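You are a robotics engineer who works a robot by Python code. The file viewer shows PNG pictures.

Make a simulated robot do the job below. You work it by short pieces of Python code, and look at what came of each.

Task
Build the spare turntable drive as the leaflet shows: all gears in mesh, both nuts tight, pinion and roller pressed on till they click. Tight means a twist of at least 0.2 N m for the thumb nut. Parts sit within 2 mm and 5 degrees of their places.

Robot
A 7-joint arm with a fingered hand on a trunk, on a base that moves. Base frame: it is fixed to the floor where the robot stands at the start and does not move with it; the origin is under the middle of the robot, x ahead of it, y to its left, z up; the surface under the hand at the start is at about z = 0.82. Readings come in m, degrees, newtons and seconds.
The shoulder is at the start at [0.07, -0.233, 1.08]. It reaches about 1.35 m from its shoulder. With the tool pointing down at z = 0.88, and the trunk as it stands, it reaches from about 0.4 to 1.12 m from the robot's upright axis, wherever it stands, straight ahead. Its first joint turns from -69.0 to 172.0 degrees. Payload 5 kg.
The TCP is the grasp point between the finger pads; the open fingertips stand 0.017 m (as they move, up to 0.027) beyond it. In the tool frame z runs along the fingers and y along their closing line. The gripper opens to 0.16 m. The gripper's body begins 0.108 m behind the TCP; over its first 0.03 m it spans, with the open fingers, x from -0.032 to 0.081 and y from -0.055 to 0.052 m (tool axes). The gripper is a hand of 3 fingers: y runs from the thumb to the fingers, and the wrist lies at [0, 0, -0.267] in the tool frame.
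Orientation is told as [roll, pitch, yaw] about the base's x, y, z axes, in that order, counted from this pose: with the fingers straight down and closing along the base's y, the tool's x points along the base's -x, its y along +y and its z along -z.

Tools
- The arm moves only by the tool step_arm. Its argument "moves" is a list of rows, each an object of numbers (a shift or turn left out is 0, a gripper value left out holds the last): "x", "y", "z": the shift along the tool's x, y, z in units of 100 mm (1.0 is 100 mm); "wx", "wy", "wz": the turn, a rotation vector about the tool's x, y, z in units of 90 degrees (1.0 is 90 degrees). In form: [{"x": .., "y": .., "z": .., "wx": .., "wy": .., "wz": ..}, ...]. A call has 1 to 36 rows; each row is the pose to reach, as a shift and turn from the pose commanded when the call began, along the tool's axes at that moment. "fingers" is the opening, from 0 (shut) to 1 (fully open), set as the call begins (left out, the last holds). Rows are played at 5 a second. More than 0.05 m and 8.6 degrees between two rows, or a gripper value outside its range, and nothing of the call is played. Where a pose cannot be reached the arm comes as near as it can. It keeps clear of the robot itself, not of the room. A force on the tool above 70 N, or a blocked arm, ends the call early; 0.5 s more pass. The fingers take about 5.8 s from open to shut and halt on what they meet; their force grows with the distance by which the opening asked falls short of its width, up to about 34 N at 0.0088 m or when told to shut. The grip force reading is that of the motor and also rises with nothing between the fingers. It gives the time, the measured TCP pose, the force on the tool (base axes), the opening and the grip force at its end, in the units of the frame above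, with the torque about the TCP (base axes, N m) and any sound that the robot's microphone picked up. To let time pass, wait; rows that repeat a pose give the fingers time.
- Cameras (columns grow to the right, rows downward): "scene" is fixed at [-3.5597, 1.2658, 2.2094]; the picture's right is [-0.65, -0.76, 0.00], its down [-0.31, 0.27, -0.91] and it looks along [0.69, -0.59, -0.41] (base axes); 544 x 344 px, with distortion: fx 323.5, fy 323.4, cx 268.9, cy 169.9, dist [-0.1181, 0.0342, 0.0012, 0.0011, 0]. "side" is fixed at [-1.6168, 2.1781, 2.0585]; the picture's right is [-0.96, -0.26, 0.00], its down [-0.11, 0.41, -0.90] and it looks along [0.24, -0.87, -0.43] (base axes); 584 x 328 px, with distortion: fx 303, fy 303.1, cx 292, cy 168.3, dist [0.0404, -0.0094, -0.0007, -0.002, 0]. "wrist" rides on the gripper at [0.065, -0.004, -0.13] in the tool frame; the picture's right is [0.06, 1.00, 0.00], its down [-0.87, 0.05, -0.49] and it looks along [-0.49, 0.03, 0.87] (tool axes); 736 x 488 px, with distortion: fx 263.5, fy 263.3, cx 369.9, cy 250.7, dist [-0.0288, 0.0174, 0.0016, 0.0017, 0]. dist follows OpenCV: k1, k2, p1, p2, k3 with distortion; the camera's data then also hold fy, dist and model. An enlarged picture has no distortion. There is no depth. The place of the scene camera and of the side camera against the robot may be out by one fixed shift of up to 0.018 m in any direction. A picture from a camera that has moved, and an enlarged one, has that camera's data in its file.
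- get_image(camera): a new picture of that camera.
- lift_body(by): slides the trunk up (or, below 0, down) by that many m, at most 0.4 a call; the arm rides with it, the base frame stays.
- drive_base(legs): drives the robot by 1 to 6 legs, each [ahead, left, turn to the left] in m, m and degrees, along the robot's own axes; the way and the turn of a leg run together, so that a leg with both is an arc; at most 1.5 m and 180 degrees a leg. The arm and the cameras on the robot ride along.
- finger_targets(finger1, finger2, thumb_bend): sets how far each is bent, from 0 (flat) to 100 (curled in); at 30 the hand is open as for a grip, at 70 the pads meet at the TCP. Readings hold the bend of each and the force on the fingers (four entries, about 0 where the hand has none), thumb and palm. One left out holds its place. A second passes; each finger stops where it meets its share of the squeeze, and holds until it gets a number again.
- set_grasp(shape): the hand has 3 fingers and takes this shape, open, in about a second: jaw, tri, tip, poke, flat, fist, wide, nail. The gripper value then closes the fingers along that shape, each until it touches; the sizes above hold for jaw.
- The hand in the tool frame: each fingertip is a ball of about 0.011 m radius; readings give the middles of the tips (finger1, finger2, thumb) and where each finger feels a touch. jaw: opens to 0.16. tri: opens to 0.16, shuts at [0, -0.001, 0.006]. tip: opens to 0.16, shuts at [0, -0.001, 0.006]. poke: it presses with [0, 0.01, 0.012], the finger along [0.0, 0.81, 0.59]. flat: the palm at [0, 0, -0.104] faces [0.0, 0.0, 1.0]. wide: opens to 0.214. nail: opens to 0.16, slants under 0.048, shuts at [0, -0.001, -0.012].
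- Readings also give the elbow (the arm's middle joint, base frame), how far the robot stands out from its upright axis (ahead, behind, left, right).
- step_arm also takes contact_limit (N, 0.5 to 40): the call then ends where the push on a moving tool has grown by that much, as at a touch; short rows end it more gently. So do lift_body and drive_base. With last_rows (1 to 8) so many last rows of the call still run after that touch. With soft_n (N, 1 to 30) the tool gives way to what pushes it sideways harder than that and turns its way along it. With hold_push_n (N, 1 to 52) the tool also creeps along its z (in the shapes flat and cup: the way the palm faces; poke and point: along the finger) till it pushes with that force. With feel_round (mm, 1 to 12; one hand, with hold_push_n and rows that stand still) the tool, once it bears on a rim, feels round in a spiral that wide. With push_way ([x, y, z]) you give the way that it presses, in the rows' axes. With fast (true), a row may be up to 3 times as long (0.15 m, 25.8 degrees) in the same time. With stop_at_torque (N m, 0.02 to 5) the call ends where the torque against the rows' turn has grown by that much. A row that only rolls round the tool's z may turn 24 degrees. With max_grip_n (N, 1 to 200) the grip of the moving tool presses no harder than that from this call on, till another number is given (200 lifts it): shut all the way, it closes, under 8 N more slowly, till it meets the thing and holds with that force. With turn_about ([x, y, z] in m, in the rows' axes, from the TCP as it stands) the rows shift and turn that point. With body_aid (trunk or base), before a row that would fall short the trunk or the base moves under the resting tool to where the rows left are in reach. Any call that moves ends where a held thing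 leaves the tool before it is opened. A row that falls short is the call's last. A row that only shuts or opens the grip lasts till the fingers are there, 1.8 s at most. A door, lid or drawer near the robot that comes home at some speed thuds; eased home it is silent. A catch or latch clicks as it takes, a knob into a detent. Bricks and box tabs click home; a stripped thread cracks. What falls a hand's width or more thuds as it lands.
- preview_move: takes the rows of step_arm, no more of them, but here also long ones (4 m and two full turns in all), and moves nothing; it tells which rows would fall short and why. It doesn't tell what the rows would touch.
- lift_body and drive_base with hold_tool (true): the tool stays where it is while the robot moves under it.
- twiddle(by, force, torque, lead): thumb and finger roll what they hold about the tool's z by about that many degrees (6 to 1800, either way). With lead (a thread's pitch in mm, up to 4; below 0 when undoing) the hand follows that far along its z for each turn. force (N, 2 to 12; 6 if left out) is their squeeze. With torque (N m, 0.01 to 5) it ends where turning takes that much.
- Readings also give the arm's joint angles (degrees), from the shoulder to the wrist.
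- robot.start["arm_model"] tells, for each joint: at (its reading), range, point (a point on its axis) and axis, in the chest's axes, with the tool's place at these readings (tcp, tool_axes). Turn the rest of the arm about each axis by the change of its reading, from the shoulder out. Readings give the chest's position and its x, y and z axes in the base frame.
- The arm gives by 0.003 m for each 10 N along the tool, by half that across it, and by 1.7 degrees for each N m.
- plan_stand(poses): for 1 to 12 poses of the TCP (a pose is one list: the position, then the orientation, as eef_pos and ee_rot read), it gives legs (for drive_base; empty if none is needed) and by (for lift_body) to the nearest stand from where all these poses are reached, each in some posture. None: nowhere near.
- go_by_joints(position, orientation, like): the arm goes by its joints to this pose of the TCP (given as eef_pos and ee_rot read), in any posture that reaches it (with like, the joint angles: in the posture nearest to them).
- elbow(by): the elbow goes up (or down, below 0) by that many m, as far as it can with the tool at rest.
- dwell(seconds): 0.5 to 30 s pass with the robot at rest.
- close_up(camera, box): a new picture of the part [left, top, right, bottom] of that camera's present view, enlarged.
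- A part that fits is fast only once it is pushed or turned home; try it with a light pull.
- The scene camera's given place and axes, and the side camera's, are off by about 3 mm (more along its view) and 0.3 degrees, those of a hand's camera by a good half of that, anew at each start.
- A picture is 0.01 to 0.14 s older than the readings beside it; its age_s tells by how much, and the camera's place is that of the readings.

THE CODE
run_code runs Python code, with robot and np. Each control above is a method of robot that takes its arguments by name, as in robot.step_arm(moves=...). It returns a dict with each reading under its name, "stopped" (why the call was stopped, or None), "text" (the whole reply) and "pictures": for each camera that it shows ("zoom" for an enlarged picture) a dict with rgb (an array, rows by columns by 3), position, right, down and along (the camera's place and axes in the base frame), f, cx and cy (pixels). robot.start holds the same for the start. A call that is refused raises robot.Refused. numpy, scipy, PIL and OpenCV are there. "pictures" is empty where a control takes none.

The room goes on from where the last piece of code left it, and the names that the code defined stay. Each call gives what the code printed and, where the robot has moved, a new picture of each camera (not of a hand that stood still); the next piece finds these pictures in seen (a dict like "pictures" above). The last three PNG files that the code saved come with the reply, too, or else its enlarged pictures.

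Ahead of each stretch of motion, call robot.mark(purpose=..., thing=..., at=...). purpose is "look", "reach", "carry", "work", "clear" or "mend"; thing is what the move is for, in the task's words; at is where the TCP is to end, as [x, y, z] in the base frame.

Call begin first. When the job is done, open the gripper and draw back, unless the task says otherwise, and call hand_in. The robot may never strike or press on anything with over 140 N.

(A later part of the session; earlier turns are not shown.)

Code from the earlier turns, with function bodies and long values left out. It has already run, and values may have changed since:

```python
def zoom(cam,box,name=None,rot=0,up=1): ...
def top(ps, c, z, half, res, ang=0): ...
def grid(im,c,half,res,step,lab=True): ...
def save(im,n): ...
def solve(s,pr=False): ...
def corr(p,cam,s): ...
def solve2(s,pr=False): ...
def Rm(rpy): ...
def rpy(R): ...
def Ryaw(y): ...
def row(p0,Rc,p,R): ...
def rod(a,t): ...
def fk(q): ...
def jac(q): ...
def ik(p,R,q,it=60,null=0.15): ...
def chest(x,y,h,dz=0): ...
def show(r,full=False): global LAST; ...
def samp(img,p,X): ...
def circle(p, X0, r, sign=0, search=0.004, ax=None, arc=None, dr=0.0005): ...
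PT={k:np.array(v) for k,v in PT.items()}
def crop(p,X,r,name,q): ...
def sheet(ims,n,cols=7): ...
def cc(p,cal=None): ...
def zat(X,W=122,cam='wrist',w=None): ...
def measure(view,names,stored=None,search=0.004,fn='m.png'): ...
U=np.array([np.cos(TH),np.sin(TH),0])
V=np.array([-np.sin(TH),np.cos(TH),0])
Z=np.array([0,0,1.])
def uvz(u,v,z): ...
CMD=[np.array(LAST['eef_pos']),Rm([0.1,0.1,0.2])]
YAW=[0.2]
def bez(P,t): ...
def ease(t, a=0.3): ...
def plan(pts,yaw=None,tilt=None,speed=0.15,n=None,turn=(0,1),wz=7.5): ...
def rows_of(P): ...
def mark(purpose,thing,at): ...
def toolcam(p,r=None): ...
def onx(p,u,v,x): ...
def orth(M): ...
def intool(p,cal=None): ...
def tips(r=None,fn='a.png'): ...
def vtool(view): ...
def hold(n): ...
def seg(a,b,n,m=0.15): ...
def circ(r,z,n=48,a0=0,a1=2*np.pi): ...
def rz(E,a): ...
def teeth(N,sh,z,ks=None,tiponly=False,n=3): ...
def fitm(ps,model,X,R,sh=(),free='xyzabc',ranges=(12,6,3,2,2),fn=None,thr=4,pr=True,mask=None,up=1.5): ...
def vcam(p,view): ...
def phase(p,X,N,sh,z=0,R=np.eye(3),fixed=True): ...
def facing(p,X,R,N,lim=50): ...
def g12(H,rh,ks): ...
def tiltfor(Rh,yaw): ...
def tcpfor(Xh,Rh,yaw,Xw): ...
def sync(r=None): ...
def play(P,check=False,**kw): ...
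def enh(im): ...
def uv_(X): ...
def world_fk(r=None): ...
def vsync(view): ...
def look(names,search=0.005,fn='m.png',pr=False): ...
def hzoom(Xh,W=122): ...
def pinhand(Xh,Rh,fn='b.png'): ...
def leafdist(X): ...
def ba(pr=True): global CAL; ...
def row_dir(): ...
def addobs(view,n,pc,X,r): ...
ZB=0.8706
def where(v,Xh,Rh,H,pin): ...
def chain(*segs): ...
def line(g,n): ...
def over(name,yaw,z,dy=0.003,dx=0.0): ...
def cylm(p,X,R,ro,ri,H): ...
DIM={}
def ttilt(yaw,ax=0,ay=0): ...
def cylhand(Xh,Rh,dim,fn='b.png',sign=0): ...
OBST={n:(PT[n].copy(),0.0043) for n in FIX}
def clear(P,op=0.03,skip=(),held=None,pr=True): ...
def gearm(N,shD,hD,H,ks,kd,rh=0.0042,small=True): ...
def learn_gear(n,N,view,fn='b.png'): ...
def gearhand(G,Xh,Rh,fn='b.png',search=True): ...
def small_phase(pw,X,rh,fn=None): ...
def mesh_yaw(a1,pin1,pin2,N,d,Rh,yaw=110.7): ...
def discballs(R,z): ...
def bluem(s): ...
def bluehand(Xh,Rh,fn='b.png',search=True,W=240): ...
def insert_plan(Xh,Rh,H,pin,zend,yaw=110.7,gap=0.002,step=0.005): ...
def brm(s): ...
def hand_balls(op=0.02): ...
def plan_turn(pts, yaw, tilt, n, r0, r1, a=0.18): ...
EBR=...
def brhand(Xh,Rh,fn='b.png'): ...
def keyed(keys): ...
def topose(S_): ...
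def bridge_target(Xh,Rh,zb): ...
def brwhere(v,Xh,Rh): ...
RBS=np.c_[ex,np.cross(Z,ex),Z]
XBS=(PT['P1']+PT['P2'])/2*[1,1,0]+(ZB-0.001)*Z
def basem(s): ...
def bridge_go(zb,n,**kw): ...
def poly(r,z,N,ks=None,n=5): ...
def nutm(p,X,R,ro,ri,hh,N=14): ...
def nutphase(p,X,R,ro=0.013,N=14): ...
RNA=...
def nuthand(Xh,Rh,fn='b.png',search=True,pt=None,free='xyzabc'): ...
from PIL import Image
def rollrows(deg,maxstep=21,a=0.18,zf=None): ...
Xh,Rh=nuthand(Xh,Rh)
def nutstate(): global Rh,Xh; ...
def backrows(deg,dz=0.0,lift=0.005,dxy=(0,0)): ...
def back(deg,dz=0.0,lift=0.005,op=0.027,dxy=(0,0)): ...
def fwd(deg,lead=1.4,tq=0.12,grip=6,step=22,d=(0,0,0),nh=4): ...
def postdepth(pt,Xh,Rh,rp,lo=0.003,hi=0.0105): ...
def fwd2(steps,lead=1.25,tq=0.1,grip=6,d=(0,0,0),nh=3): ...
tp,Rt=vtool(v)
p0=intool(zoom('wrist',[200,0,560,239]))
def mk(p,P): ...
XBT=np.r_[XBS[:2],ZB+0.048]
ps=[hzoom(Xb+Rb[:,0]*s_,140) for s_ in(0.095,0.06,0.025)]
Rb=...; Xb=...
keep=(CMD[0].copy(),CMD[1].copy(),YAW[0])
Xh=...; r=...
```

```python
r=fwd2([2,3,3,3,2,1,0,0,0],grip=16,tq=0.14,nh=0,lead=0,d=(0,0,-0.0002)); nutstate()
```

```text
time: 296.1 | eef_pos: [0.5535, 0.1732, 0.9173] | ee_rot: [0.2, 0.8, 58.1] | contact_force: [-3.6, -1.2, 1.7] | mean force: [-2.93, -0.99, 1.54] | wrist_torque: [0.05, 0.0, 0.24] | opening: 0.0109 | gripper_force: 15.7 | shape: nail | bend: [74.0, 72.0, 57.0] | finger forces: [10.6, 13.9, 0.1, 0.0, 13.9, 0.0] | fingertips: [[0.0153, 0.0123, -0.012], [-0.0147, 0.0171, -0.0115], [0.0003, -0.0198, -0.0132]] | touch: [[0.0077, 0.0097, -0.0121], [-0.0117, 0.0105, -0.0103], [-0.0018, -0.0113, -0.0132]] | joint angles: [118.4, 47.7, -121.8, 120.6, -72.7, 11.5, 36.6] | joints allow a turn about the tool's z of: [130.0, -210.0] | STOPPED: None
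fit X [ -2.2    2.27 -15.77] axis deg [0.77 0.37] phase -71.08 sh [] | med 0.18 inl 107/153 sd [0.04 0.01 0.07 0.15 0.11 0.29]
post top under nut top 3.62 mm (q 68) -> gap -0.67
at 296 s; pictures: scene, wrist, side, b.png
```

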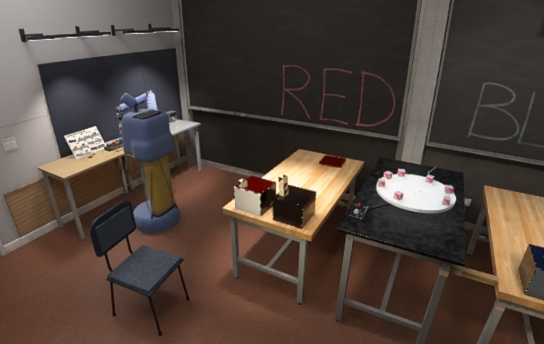

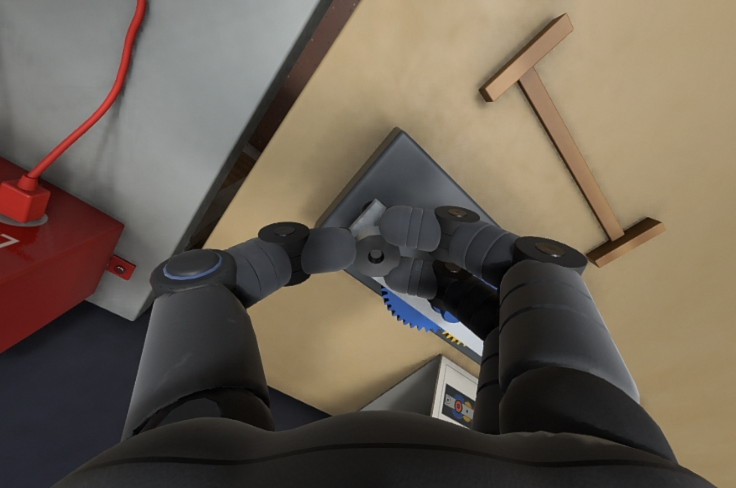

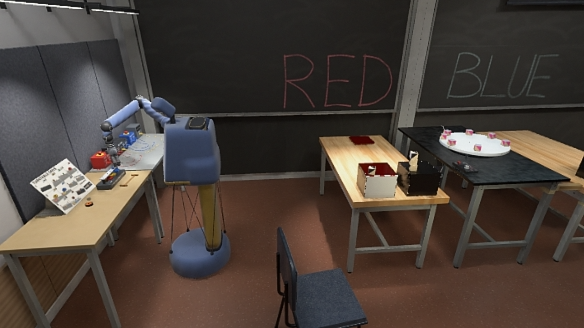

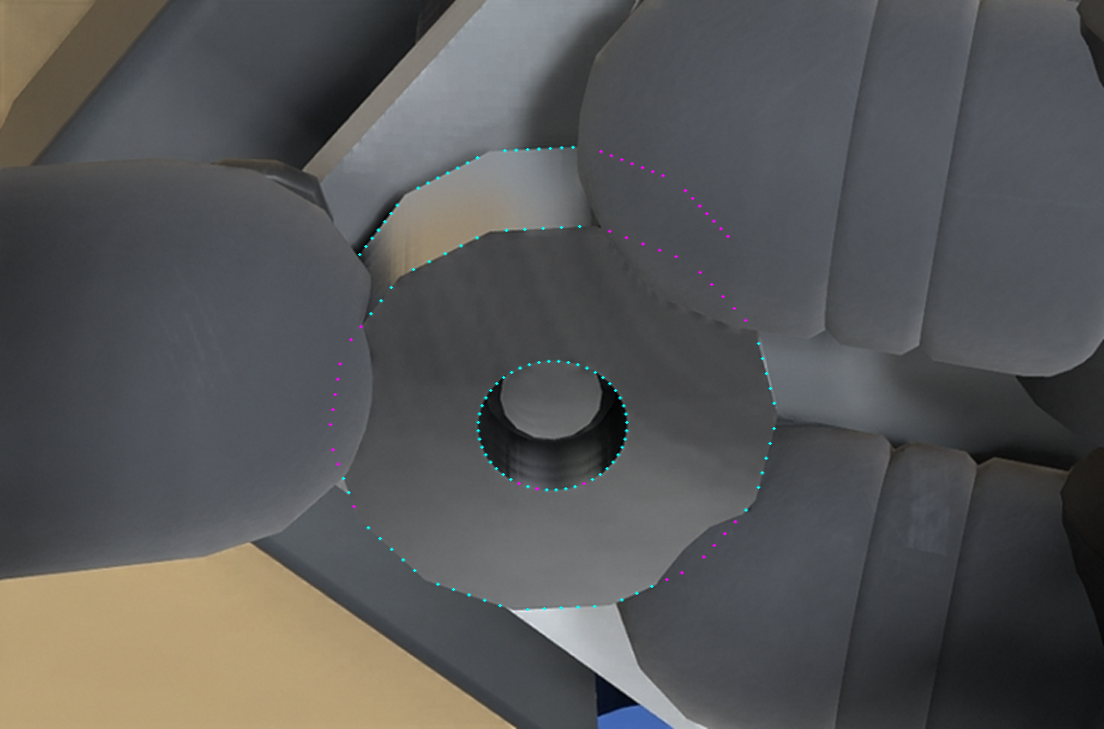

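```python
r=back(78,dz=0.0006,lift=0.002,dxy=(-0.0012,0.0))
if not r['stopped']:
    Xh=np.array([0,0.0024,-0.0153]); nutstate(); RhA=Rh.copy()
    d=Xh-[0.0003,0.002,-0.0152]; print(d)
    if np.abs(d).max()<0.0025:
        r=fwd2([2]+[3]*14,d=d*0.7,grip=24,tq=0.36,nh=4); Xh=np.array([0,0.0024,-0.0153]); nutstate()
```

```text
time: 299.1 | eef_pos: [0.554, 0.1779, 0.9187] | ee_rot: [0.8, 0.1, 135.7] | contact_force: [0.2, -0.8, -0.2] | wrist_torque: [0.0, 0.0, 0.03] | opening: 0.0285 | gripper_force: 0.0 | shape: nail | bend: [68.0, 68.0, 54.0] | finger forces: [0.1, 0.0, 0.0, 0.0, 0.0, 0.0] | fingertips: [[0.0149, 0.0253, -0.012], [-0.0151, 0.0247, -0.0117], [-0.0007, -0.0262, -0.0137]] | joint angles: [121.4, 45.8, -126.0, 120.6, -69.3, 12.4, -40.4] | joints allow a turn about the tool's z of: [210.0, -130.0] | STOPPED: None
fit X [  0.42   3.48 -14.8 ] axis deg [0.07 0.78] phase -71.73 sh [] | med 0.04 inl 144/153 sd [0.02 0.01 0.05 0.09 0.07 0.2 ]
post top under nut top 3.77 mm (q 112) -> gap -0.52
[0.0001 0.0015 0.0004]
time: 303.2 | eef_pos: [0.5548, 0.1762, 0.9171] | ee_rot: [0.9, -0.1, 112.3] | contact_force: [0.0, -1.1, 0.8] | wrist_torque: [0.02, 0.01, 0.32] | opening: 0.0116 | gripper_force: 23.9 | shape: nail | bend: [73.0, 72.0, 57.0] | finger forces: [16.3, 13.8, 0.0, 0.1, 22.1, 0.0] | fingertips: [[0.0151, 0.0145, -0.0137], [-0.015, 0.0161, -0.0123], [0.0006, -0.0192, -0.0138]] | touch: [[0.0094, 0.0089, -0.0129], [-0.0108, 0.0099, -0.0116], [0.0007, -0.0098, -0.0139]] | joint angles: [120.1, 46.8, -124.3, 120.4, -70.5, 12.2, -17.6] | joints allow a turn about the tool's z of: [190.0, -150.0] | stopped in row 13: the torque grew by the amount asked; the commanded pose is now the measured one | STOPPED: stopped in row 13: the torque grew by the amount asked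; the commanded pose is now the measured one
fit X [ -0.88   2.84 -16.07] axis deg [-0.05  0.92] phase -64.14 sh [] | med 0.06 inl 102/160 sd [0.04 0.01 0.07 0.15 0.1  0.29]
post top under nut top 3.57 mm (q 105) -> gap -0.73
at 303 s; pictures: scene, wrist, side, b.png
```

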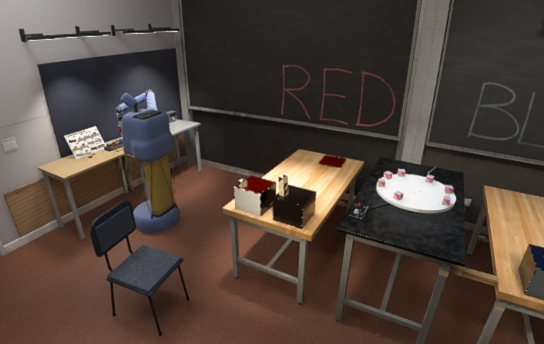

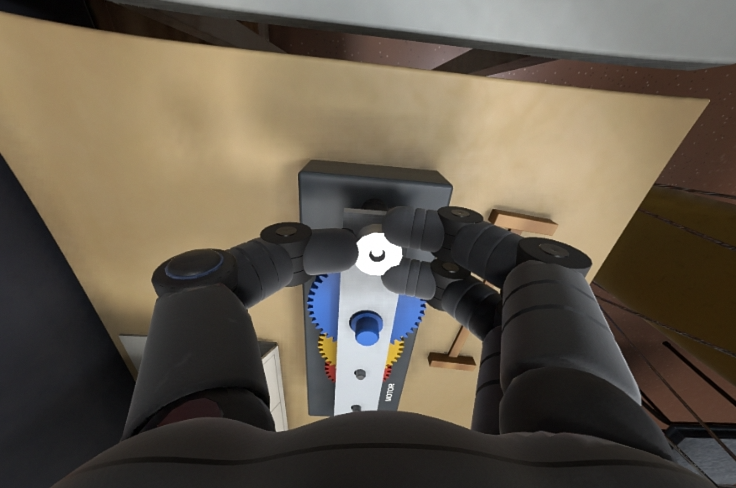

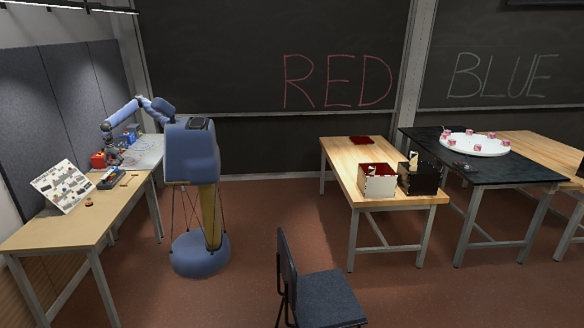

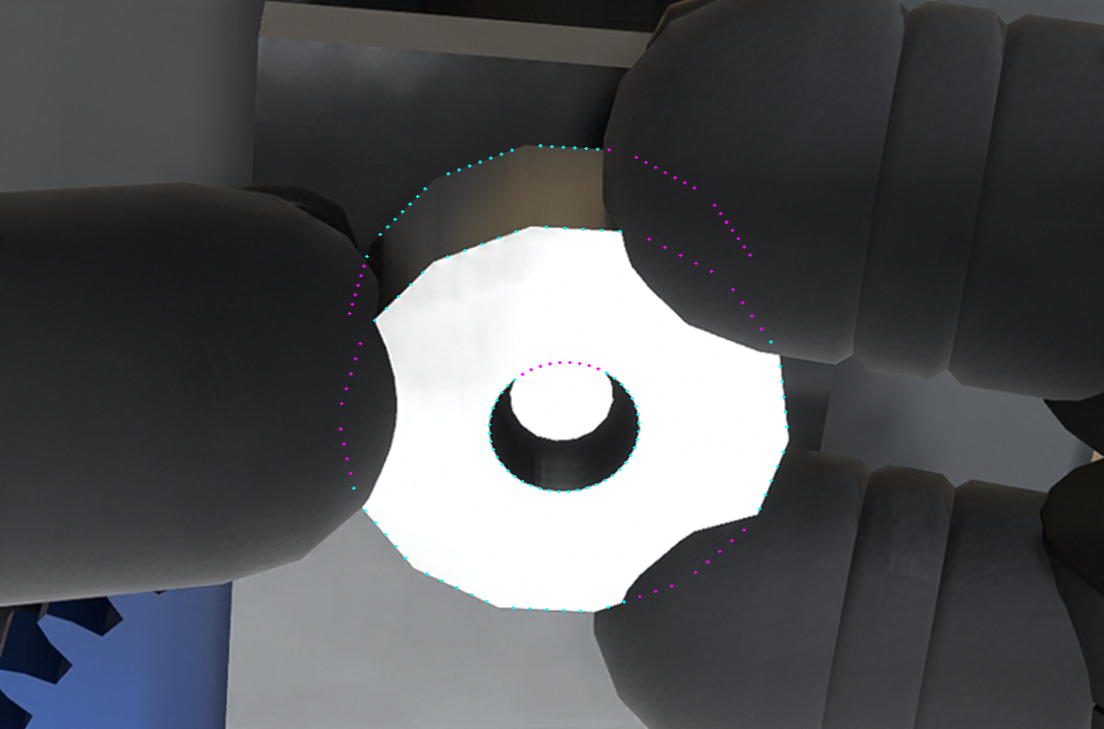

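```python
v=look(['stub','A2']); vsync(v); where(v,Xh,Rh,0.016,'P2')
OBST['nutB']=(PT['P2']*[1,1,0]+(ZB+0.064)*Z,0.013)
g=over('nutA',176,0.85,0.002); c=CMD[0].copy()
P=chain(lambda:hold(2),lambda:plan_turn([c+0.075*Z,c+0.05*Z+0.02*V,uvz(0.58,0.33,0.985),g+0.13*Z,g+0.06*Z,g],176,ttilt(176,-1.0),20,2,18))
clear(P[3:],0.03,skip=('nutB','P2')+tuple('br%d'%i for i in range(21,26))+('sl2',)); clear(P[5:6],0.03)
print([ (uv_(p[0])).round(3).tolist() for p in P])
print(robot.preview_move(moves=rows_of(P))['text'])
```

```text
stub [ 0.1  -0.06] r 6.72 e 0.31 q 0.89
A2 [ 0.13 -0.16] r 2.78 e 0.19 q 0.92
cal mm [-1.28  0.5  -4.37] deg [-0.1   0.03 -0.1 ] rms 0.3 large: [] | last [-0.01 -0.15  0.19] [ 0.02  0.   -0.01]
w57 vision tool [0.5551 0.1768 0.9179] [  1.04  -0.02 112.26] vision-cmd mm [0.34 0.57 0.79] deg [-0.13  0.1  -0.04]
vision-cmd mm [0.34 0.57 0.79] deg [-0.13  0.1  -0.04]
bottom-pin top (u,v,z) mm [  0.08  -0.11 -12.35] lean deg [0.13 0.03] bottom over base 47.41
max turn/row 4.837330363031157
clear mm [('br20', np.float64(17.8)), ('nutA', np.float64(17.9)), ('blueD', np.float64(20.5)), ('br19', np.float64(25.6))]
clear mm [('nutB', np.float64(4.7)), ('br24', np.float64(14.1)), ('br25', np.float64(14.2)), ('P2', np.float64(14.9))]
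[[0.582, -0.029, 0.918], [0.582, -0.029, 0.918], [0.582, -0.029, 0.919], [0.582, -0.029, 0.926], [0.582, -0.027, 0.94], [0.582, -0.011, 0.958], [0.583, 0.019, 0.967], [0.584, 0.056, 0.972], [0.585, 0.094, 0.974], [0.587, 0.131, 0.974], [0.59, 0.169, 0.974], [0.593, 0.207, 0.972], [0.596, 0.245, 0.97], [0.6, 0.282, 0.965], [0.605, 0.319, 0.958], [0.611, 0.354, 0.946], [0.617, 0.383, 0.925], [0.621, 0.397, 0.896], [0.622, 0.4, 0.872], [0.622, 0.401, 0.858], [0.622, 0.401, 0.852], [0.622, 0.401, 0.85]]
every row is in reach
fingertips at the last pose, as now bent (base frame): [[0.46, 0.578, 0.861], [0.43, 0.578, 0.86], [0.448, 0.612, 0.862]]
at 303 s; pictures: scene, wrist, side, m.png
```

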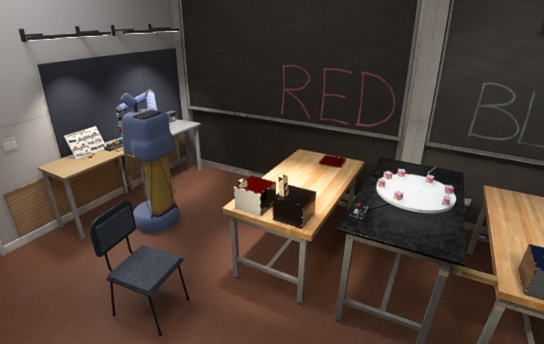

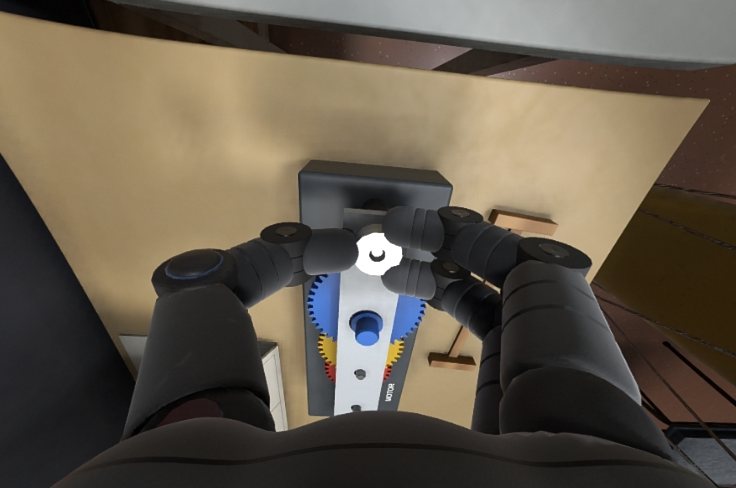

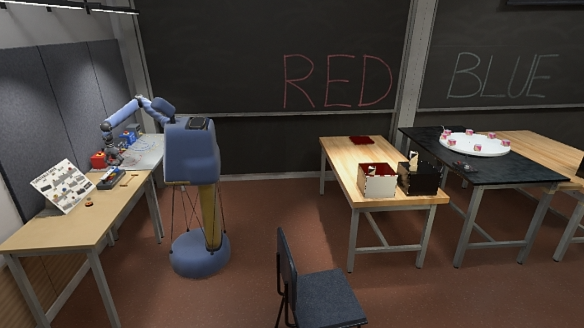

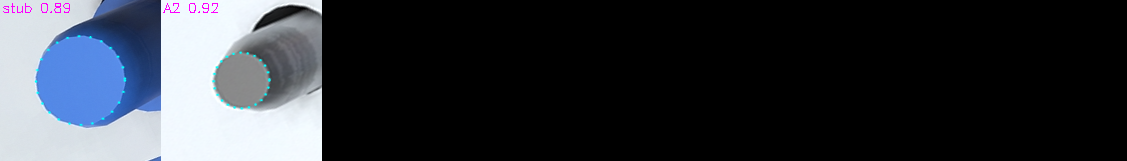

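```python
mark('reach','thumb nut',g)
r=play(P,fingers=0.032/0.16)
v=look(['nutA','roller','P1']); vsync(v)
```

```text
time: 308.9 | eef_pos: [0.4448, 0.5941, 0.8493] | ee_rot: [0.9, 0.2, 175.5] | contact_force: [0.2, 0.5, -0.9] | wrist_torque: [0.01, 0.01, 0.03] | opening: 0.033 | gripper_force: 0.1 | shape: nail | bend: [67.0, 67.0, 52.0] | finger forces: [0.0, 0.0, 0.0, 0.1, 0.0, 0.0] | fingertips: [[0.0154, 0.0268, -0.0126], [-0.0148, 0.0266, -0.0124], [-0.0002, -0.0278, -0.0134]] | joint angles: [110.0, 1.9, -120.4, 93.9, -60.1, 18.1, -59.0] | joints allow a turn about the tool's z of: [240.0, -130.0] | STOPPED: None
  read-cmd mm [ 2.2  0.9 -0.7] deg [ 0.08 -0.21 -0.5 ]
nutA [-1.82 -1.51] r 4.31 e 0.15 q 1.00
roller [-1.82 -1.48] r 8.20 e 0.15 q 1.00
cal mm [-1.28  0.5  -4.37] deg [-0.1   0.03 -0.1 ] rms 0.3 large: [] | last [ 1.74  1.4  -0.08] [0.02 0.01 0.01]
w58 vision tool [0.4447 0.5955 0.8494] [  1.03   0.2  175.47] vision-cmd mm [ 2.11  2.31 -0.63] deg [-0.04 -0.2  -0.53]
vision-cmd mm [ 2.11  2.31 -0.63] deg [-0.04 -0.2  -0.53]
at 309 s; pictures: scene, wrist, side, m.png
```

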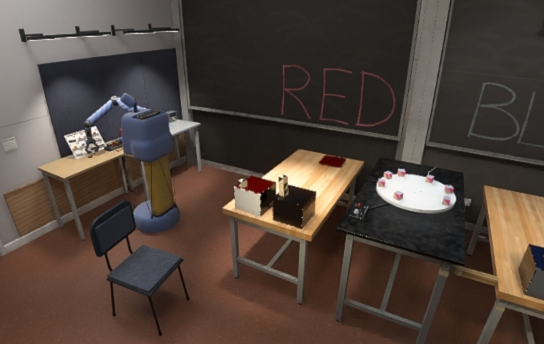

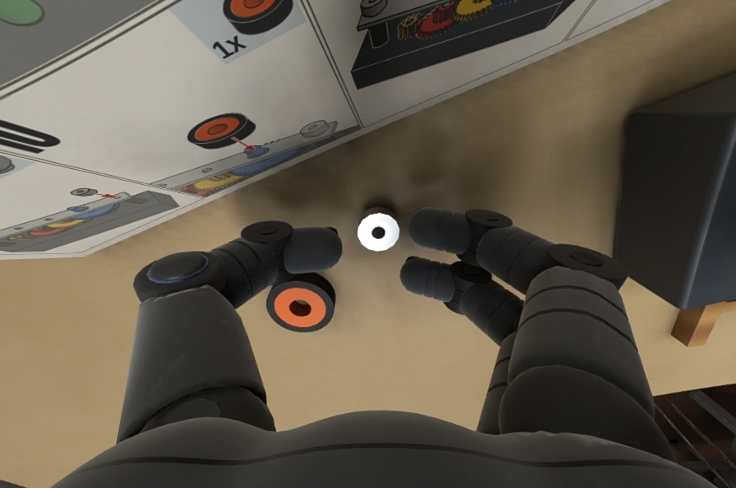

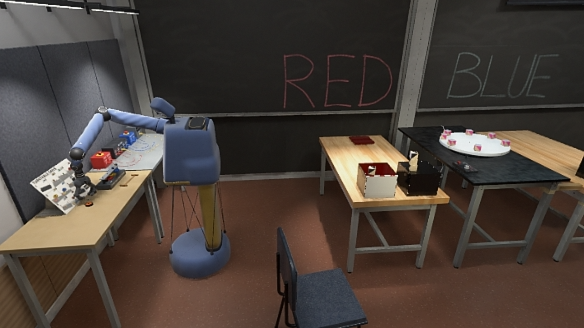

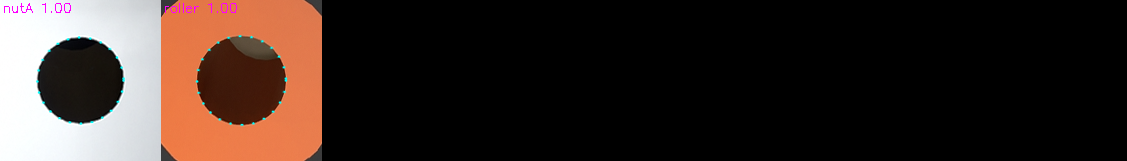

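```python
zoom('wrist',[130,0,430,199],'a.png',up=1.5)
pz=zat(PT['roller']); pc=cc(pz); print(DIM.keys(), DIM.get('roller'))
Image.fromarray(pz['rgb']).resize((1472,976),Image.LANCZOS).point(lambda a:int(255*(a/255)**0.6)).save('b.png')
ROLV=pz
```

```text
dict_keys(['white', 'green', 'sl', 'nut']) None
at 309 s; pictures: a.png, b.png
```

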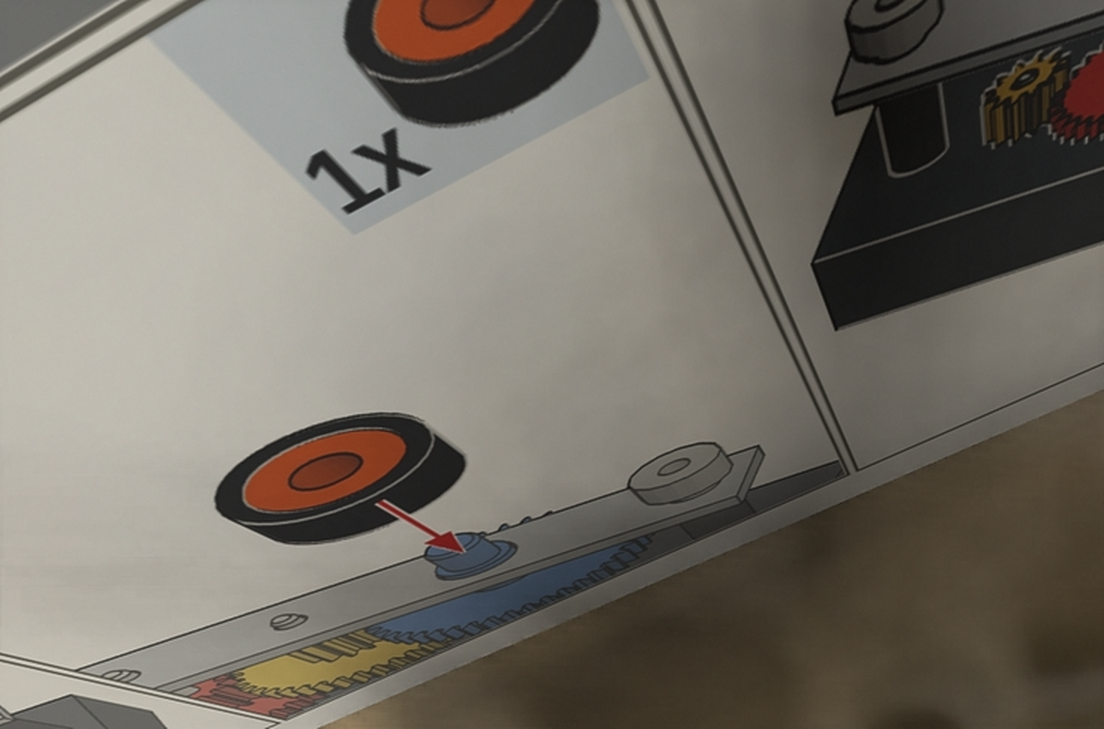

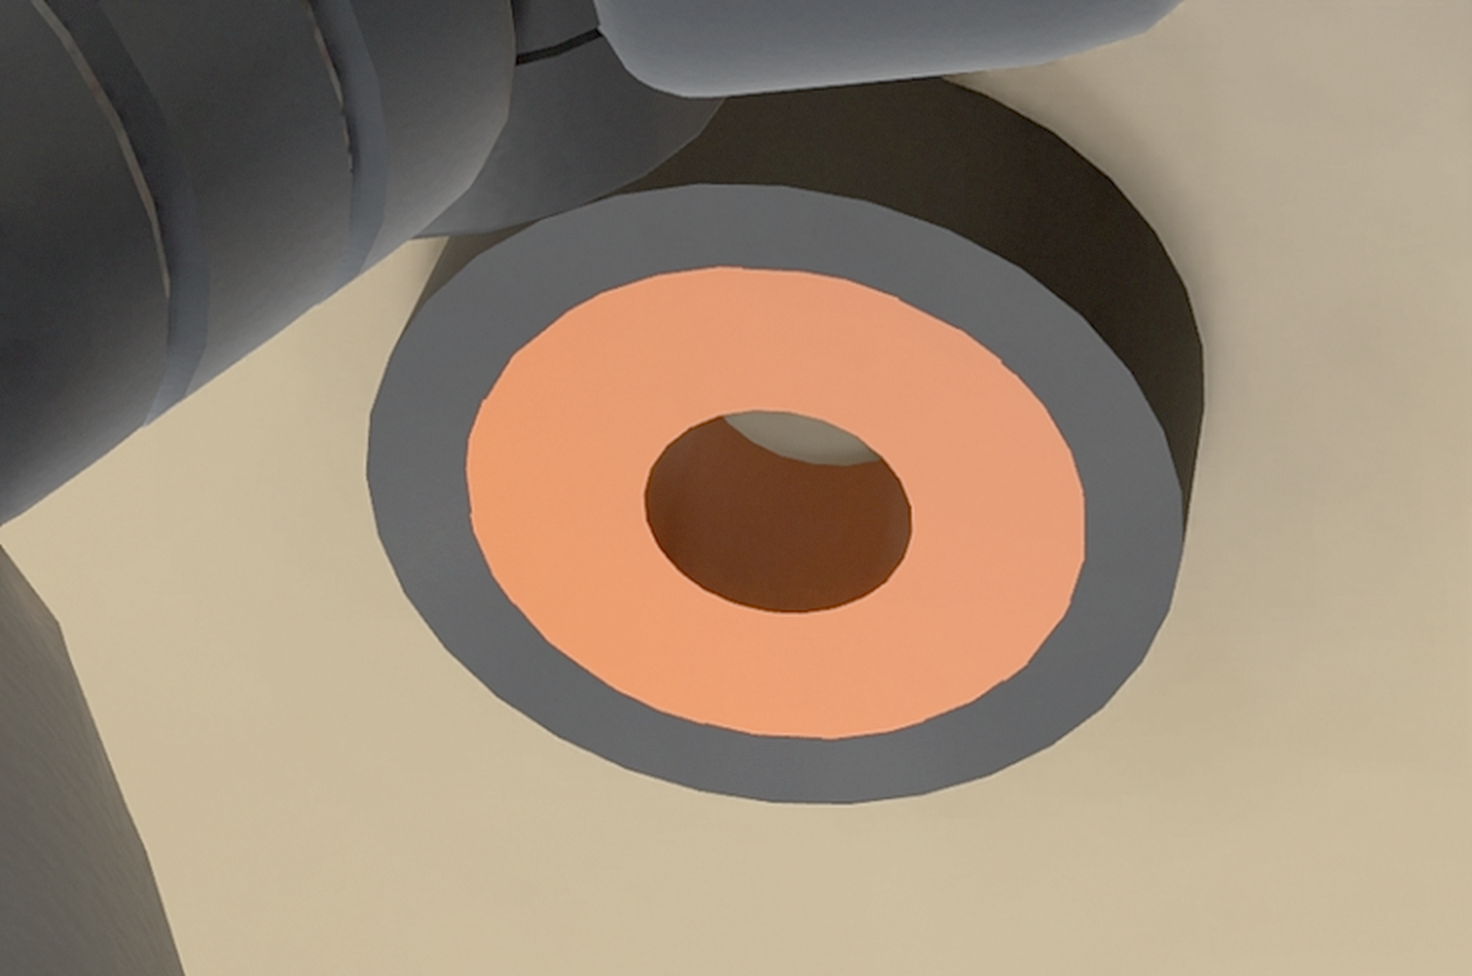

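```python
g=over('nutA',176,0.8203,0.002)
P=plan([g*[1,1,0]+0.838*Z,g],yaw=176,tilt=ttilt(176,-0.7),n=5); clear(P,0.033,skip=('nutA',))
mark('reach','thumb nut',g); r=play(P,check=True)
tp,Rt=CMD[0],CMD[1]; Xh,Rh=nuthand(Rt.T@(PT['nutA']-tp),Rt.T@RNA)
if abs(Xh[0])<0.002 and abs(Xh[1]-0.002)<0.002:
    r=play(hold(7),fingers=0,max_grip_n=6,hold_push_n=1.2); Xh,Rh=nuthand(Xh,Rh)
```

```text
clear mm [('roller', np.float64(28.1)), ('leaf', np.float64(29.9)), ('base', np.float64(75.7)), ('br0', np.float64(82.8))]
time: 310.2 | eef_pos: [0.4442, 0.5903, 0.8201] | ee_rot: [1.0, 0.1, 176.0] | contact_force: [0.3, -0.3, 0.5] | wrist_torque: [0.0, -0.01, 0.01] | opening: 0.033 | gripper_force: 0.1 | shape: nail | bend: [67.0, 67.0, 52.0] | finger forces: [0.0, 0.0, 0.1, 0.0, 0.0, 0.0] | fingertips: [[0.0154, 0.0268, -0.0126], [-0.0148, 0.0266, -0.0124], [-0.0002, -0.0278, -0.0134]] | joint angles: [108.0, 1.7, -121.4, 93.7, -59.2, 16.2, -59.5] | joints allow a turn about the tool's z of: [240.0, -120.0] | STOPPED: None
  read-cmd mm [ 1.6 -2.7 -0.2] deg [-0.31 -0.08 -0.  ]
fit X [ -0.93   1.99 -16.14] axis deg [0.06 1.06] phase -0.89 sh [] | med 0.01 inl 160/160 sd [0.02 0.01 0.05 0.08 0.06 0.19]
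time: 313.2 | eef_pos: [0.4438, 0.5916, 0.8184] | ee_rot: [0.9, 0.1, 176.0] | contact_force: [-1.3, -0.2, 1.7] | mean force: [-0.38, -0.1, 1.46] | wrist_torque: [-0.01, 0.02, -0.01] | opening: 0.0162 | gripper_force: 6.2 | shape: nail | bend: [72.0, 72.0, 56.0] | finger forces: [1.9, 3.0, 0.0, 0.0, 4.9, 0.0] | fingertips: [[0.0144, 0.0163, -0.0124], [-0.015, 0.0169, -0.012], [-0.0003, -0.0208, -0.0129]] | touch: [[0.0088, 0.0123, -0.0122], [-0.01, 0.0104, -0.0119], [0.0003, -0.0116, -0.013]] | joint angles: [107.9, 1.7, -121.4, 93.6, -59.2, 16.2, -59.6] | joints allow a turn about the tool's z of: [240.0, -120.0] | STOPPED: None
  resync: planned end [0.4426 0.593  0.8203]
fit X [ -0.79   2.   -17.03] axis deg [0.01 0.97] phase 0.37 sh [] | med 0.02 inl 140/160 sd [0.03 0.01 0.05 0.1  0.07 0.22]
at 313 s; pictures: scene, wrist, side, b.png
```

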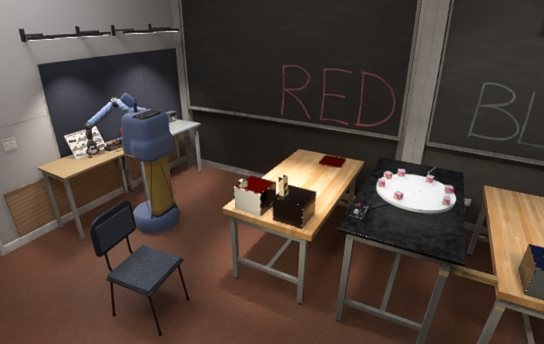

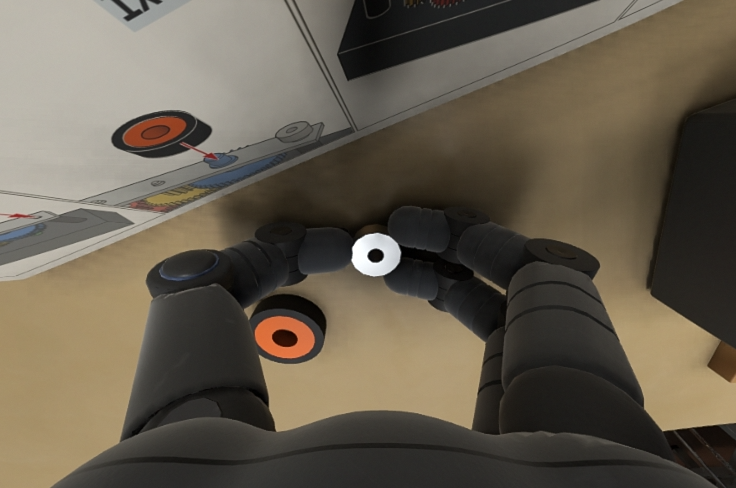

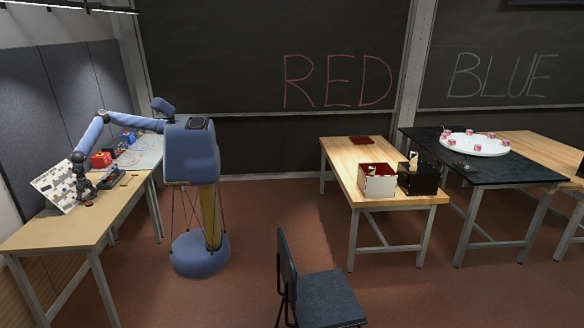

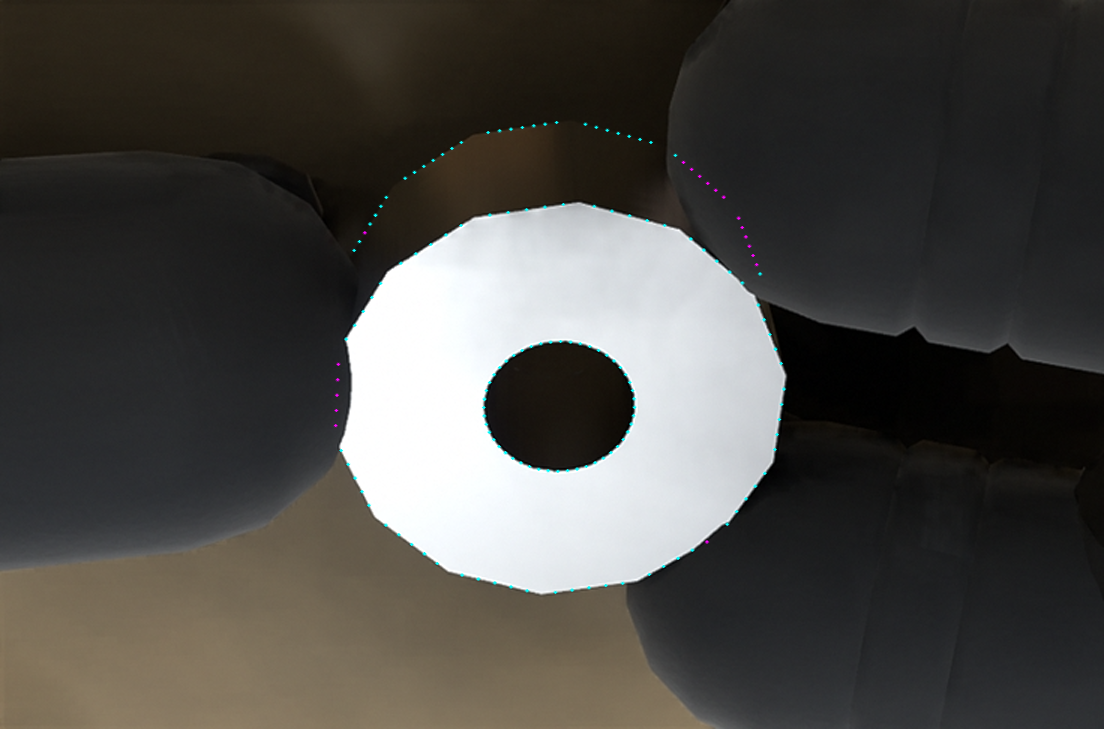

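```python
v=look(['roller']); vsync(v); OBST.pop('nutA',None)
Y1=266
g,t=tcpfor(Xh,Rh,Y1,PT['P1']+(0.016+0.016)*Z); c=CMD[0].copy()
P=plan_turn([c+0.06*Z,c+0.16*Z-0.03*U,g+0.05*Z+0.06*V,g+0.025*Z,g],Y1,t,19,2,19)
held=np.array([[Xh[0],Xh[1],-0.009,0.015]]); clear(P,0.016,held=held)
print([ (uv_(p[0])).round(3).tolist() for p in P])
print(robot.preview_move(moves=rows_of(P))['text'])
```

```text
roller [-1.2  -2.68] r 8.17 e 0.14 q 1.00
cal mm [-1.28  0.5  -4.37] deg [-0.1   0.03 -0.1 ] rms 0.29 large: [] | last [1.25 2.38 0.13] [-0.    0.01 -0.05]
w59 vision tool [0.4432 0.5926 0.8189] [  0.84   0.15 175.88] vision-cmd mm [-0.56  1.01  0.52] deg [ 0.06 -0.05 -0.12]
vision-cmd mm [-0.56  1.01  0.52] deg [ 0.06 -0.05 -0.12]
max turn/row 6.437274355458499
clear mm [('P1', np.float64(9.0)), ('br0', np.float64(20.8)), ('br1', np.float64(20.8)), ('br2', np.float64(20.8))]
[[0.623, 0.4, 0.82], [0.623, 0.4, 0.824], [0.622, 0.4, 0.833], [0.621, 0.399, 0.848], [0.618, 0.397, 0.867], [0.614, 0.392, 0.887], [0.609, 0.385, 0.907], [0.604, 0.374, 0.926], [0.599, 0.36, 0.941], [0.594, 0.343, 0.954], [0.589, 0.324, 0.964], [0.585, 0.304, 0.97], [0.582, 0.282, 0.972], [0.579, 0.261, 0.971], [0.578, 0.242, 0.965], [0.577, 0.23, 0.958], [0.577, 0.225, 0.95], [0.577, 0.224, 0.946], [0.577, 0.224, 0.945]]
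every row is in reach
fingertips at the last pose, as now bent (base frame): [[0.481, 0.423, 0.956], [0.479, 0.393, 0.956], [0.442, 0.411, 0.957]]
at 313 s; pictures: scene, wrist, side, m.png
```

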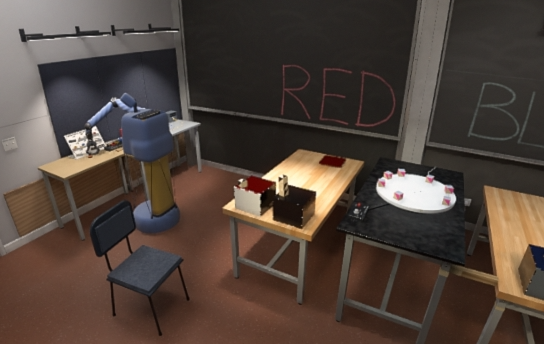

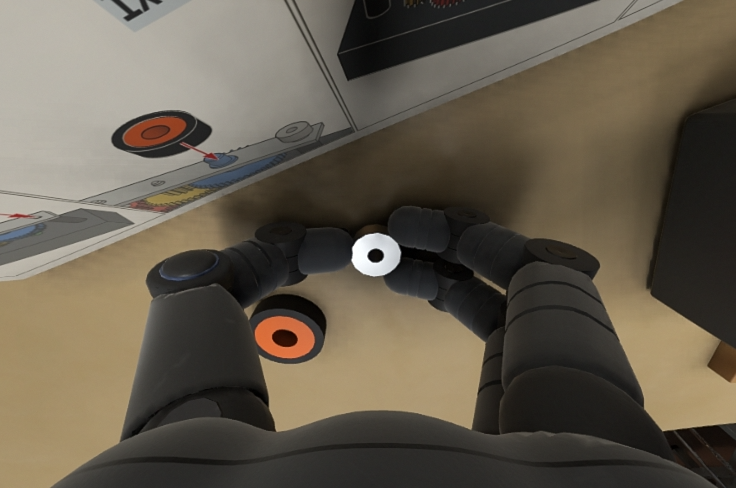

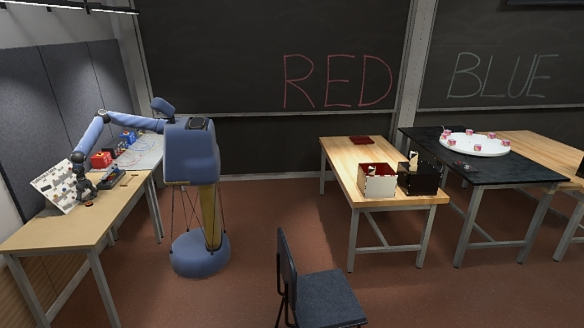

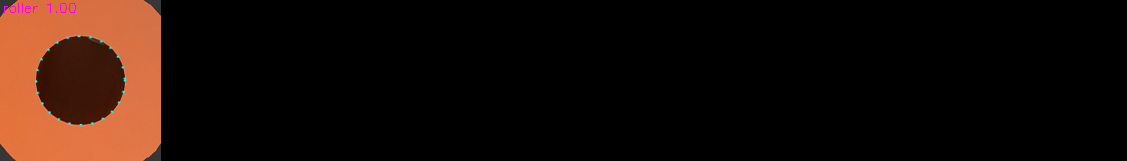

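```python
mark('carry','thumb nut',g); r=play(P)
Xh,Rh=nuthand(Xh,Rh)
v=look(['P1','A1','A2','stub']); where(v,Xh,Rh,0.016,'P1')
```

```text
time: 317.3 | eef_pos: [0.4655, 0.4097, 0.9453] | ee_rot: [1.1, 0.1, -94.1] | contact_force: [-0.4, -0.9, -1.0] | wrist_torque: [0.03, -0.03, -0.03] | opening: 0.0148 | gripper_force: 5.5 | shape: nail | bend: [72.0, 72.0, 56.0] | finger forces: [1.9, 3.2, 0.1, 0.0, 4.8, 0.0] | fingertips: [[0.0144, 0.0163, -0.0124], [-0.0152, 0.0167, -0.0118], [-0.0001, -0.0214, -0.0125]] | touch: [[0.0095, 0.0111, -0.0125], [-0.0102, 0.0104, -0.0124], [-0.0006, -0.0126, -0.0127]] | joint angles: [126.1, 17.4, -128.1, 115.9, -53.4, 19.3, -147.3] | joints allow a turn about the tool's z of: [320.0, -30.0] | STOPPED: None
  read-cmd mm [ 3.3 -1.9 -0.1] deg [ 0.08 -0.13 -0.1 ]
fit X [ -0.86   1.76 -16.3 ] axis deg [-1.65  1.5 ] phase 0.52 sh [] | med 0.01 inl 137/153 sd [0.03 0.01 0.06 0.11 0.07 0.24]
P1 [1.18 3.58] r 2.85 e 0.74 q 0.47
A1 [ 1.45 -2.66] r 2.77 e 0.27 q 0.83
A2 [ 1.34 -2.41] r 2.76 e 0.21 q 0.72
stub [ 1.07 -1.83] r 6.68 e 0.24 q 0.83
cal mm [-1.28  0.5  -4.37] deg [-0.1   0.03 -0.1 ] rms 0.29 large: [] | last [-1.54  2.9   0.15] [-0.13 -0.03  0.05]
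w60 vision tool [0.4624 0.4108 0.9443] [  1.22  -0.18 -94.1 ] vision-cmd mm [ 0.19 -0.82 -1.03] deg [-0.21 -0.23 -0.1 ]
bottom-pin top (u,v,z) mm [-0.3 -0.2 14.2] lean deg [-0.35 -1.46] bottom over base 74.07
at 317 s; pictures: scene, wrist, side, b.png, m.png
```

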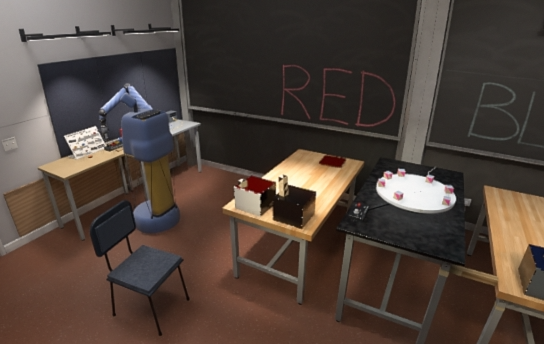

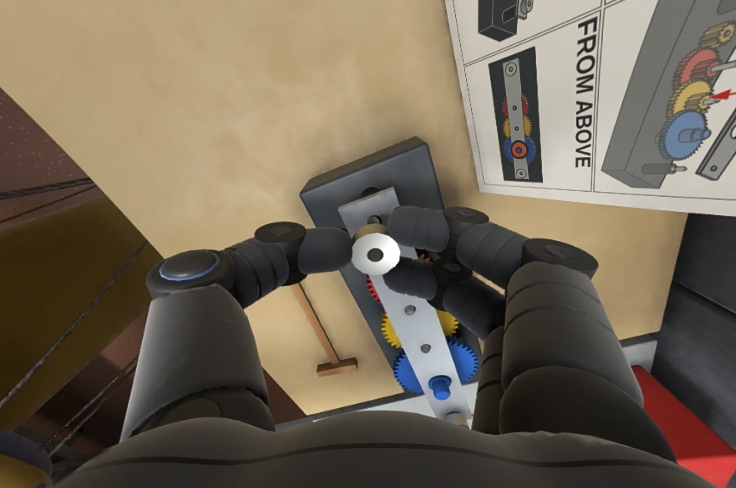

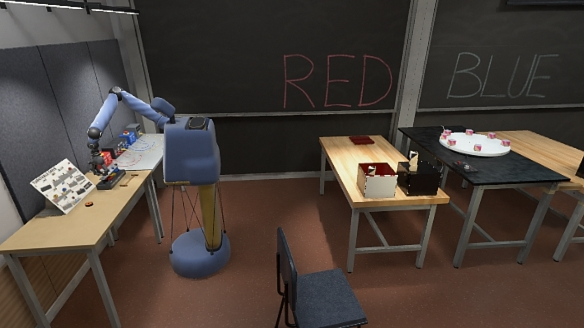

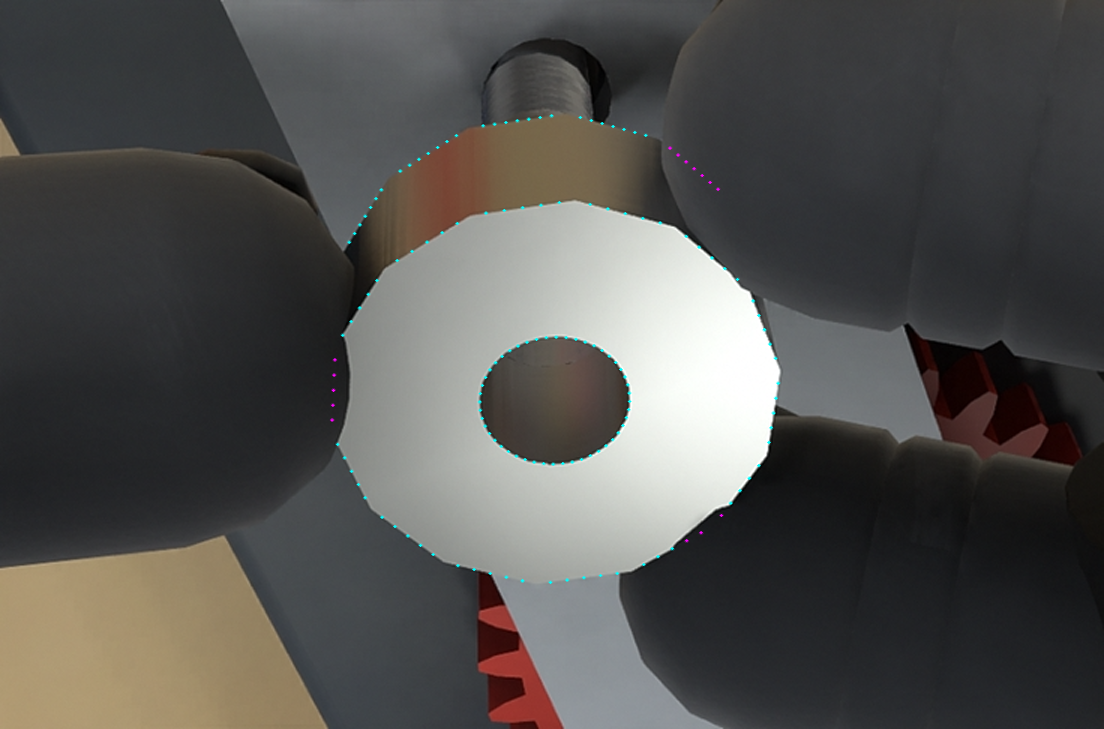

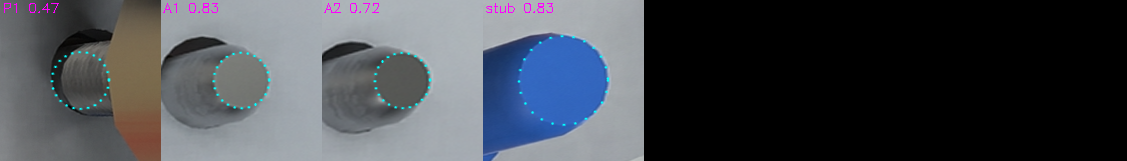

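```python
vsync(v); Y1=282
g1,t=tcpfor(Xh,Rh,Y1,PT['P1']+(0.016+0.002)*Z); g2=g1-0.0105*Z
P=chain(lambda:plan([g1*[1,1,0]+(g1[2]*.3+CMD[0][2]*.7)*Z,g1],yaw=Y1,tilt=t,n=4),lambda:line(g1-0.006*Z,3),lambda:line(g2,5))
mark('carry','thumb nut',g2+0.0015*Z); r=play(P,check=True,contact_limit=2.5)
Xh,Rh=nuthand(Xh,Rh); nutstate()
v=look(['A1','A2','stub']); where(v,Xh,Rh,0.016,'P1')
```

```text
vision-cmd mm [ 0.19 -0.82 -1.03] deg [-0.21 -0.23 -0.1 ]
time: 320.1 | eef_pos: [0.4635, 0.4093, 0.9224] | ee_rot: [1.4, -1.3, -77.9] | contact_force: [-0.2, 1.6, 0.2] | wrist_torque: [0.0, -0.01, -0.01] | opening: 0.0147 | gripper_force: 5.5 | shape: nail | bend: [72.0, 72.0, 56.0] | finger forces: [2.6, 3.4, 0.0, 0.0, 4.3, 0.0] | fingertips: [[0.0144, 0.0163, -0.0124], [-0.0152, 0.0167, -0.0118], [-0.0001, -0.0214, -0.0125]] | touch: [[0.009, 0.0103, -0.0115], [-0.0091, 0.01, -0.0116], [-0.0004, -0.0122, -0.0134]] | joint angles: [125.3, 15.5, -130.0, 115.8, -52.1, 17.8, -162.7] | joints allow a turn about the tool's z of: [340.0, -10.0] | STOPPED: None
  read-cmd mm [ 1.  -1.4  0.8] deg [0.32 0.18 0.12]
fit X [ -0.78   1.82 -16.33] axis deg [-1.53  1.48] phase 0.8 sh [] | med 0.01 inl 136/160 sd [0.03 0.01 0.05 0.1  0.07 0.22]
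fit X [ -0.78   1.82 -16.33] axis deg [-1.53  1.51] phase 0.81 sh [] | med 0.01 inl 136/160 sd [0.03 0.01 0.05 0.1  0.07 0.22]
post top under nut top 8.87 mm (q 82) -> gap 4.57
A1 [ 1.34 -1.46] r 2.77 e 0.24 q 0.80
A2 [ 1.33 -1.26] r 2.77 e 0.21 q 0.67
stub [-2.75  4.5 ] r 6.74 e 9.00 q 0.00
cal mm [-1.28  0.5  -4.37] deg [-0.1   0.03 -0.1 ] rms 0.29 large: [] | last [-1.24  1.52 -0.06] [-0.09 -0.03 -0.06]
w61 vision tool [0.4627 0.4103 0.9225] [  1.55  -1.51 -78.05] vision-cmd mm [ 0.22 -0.38  0.88] deg [ 0.15 -0.02 -0.02]
bottom-pin top (u,v,z) mm [ 0.12 -0.34 -7.61] lean deg [-0.05 -0.01] bottom over base 52.28
at 320 s; pictures: scene, wrist, side, b.png, m.png
```

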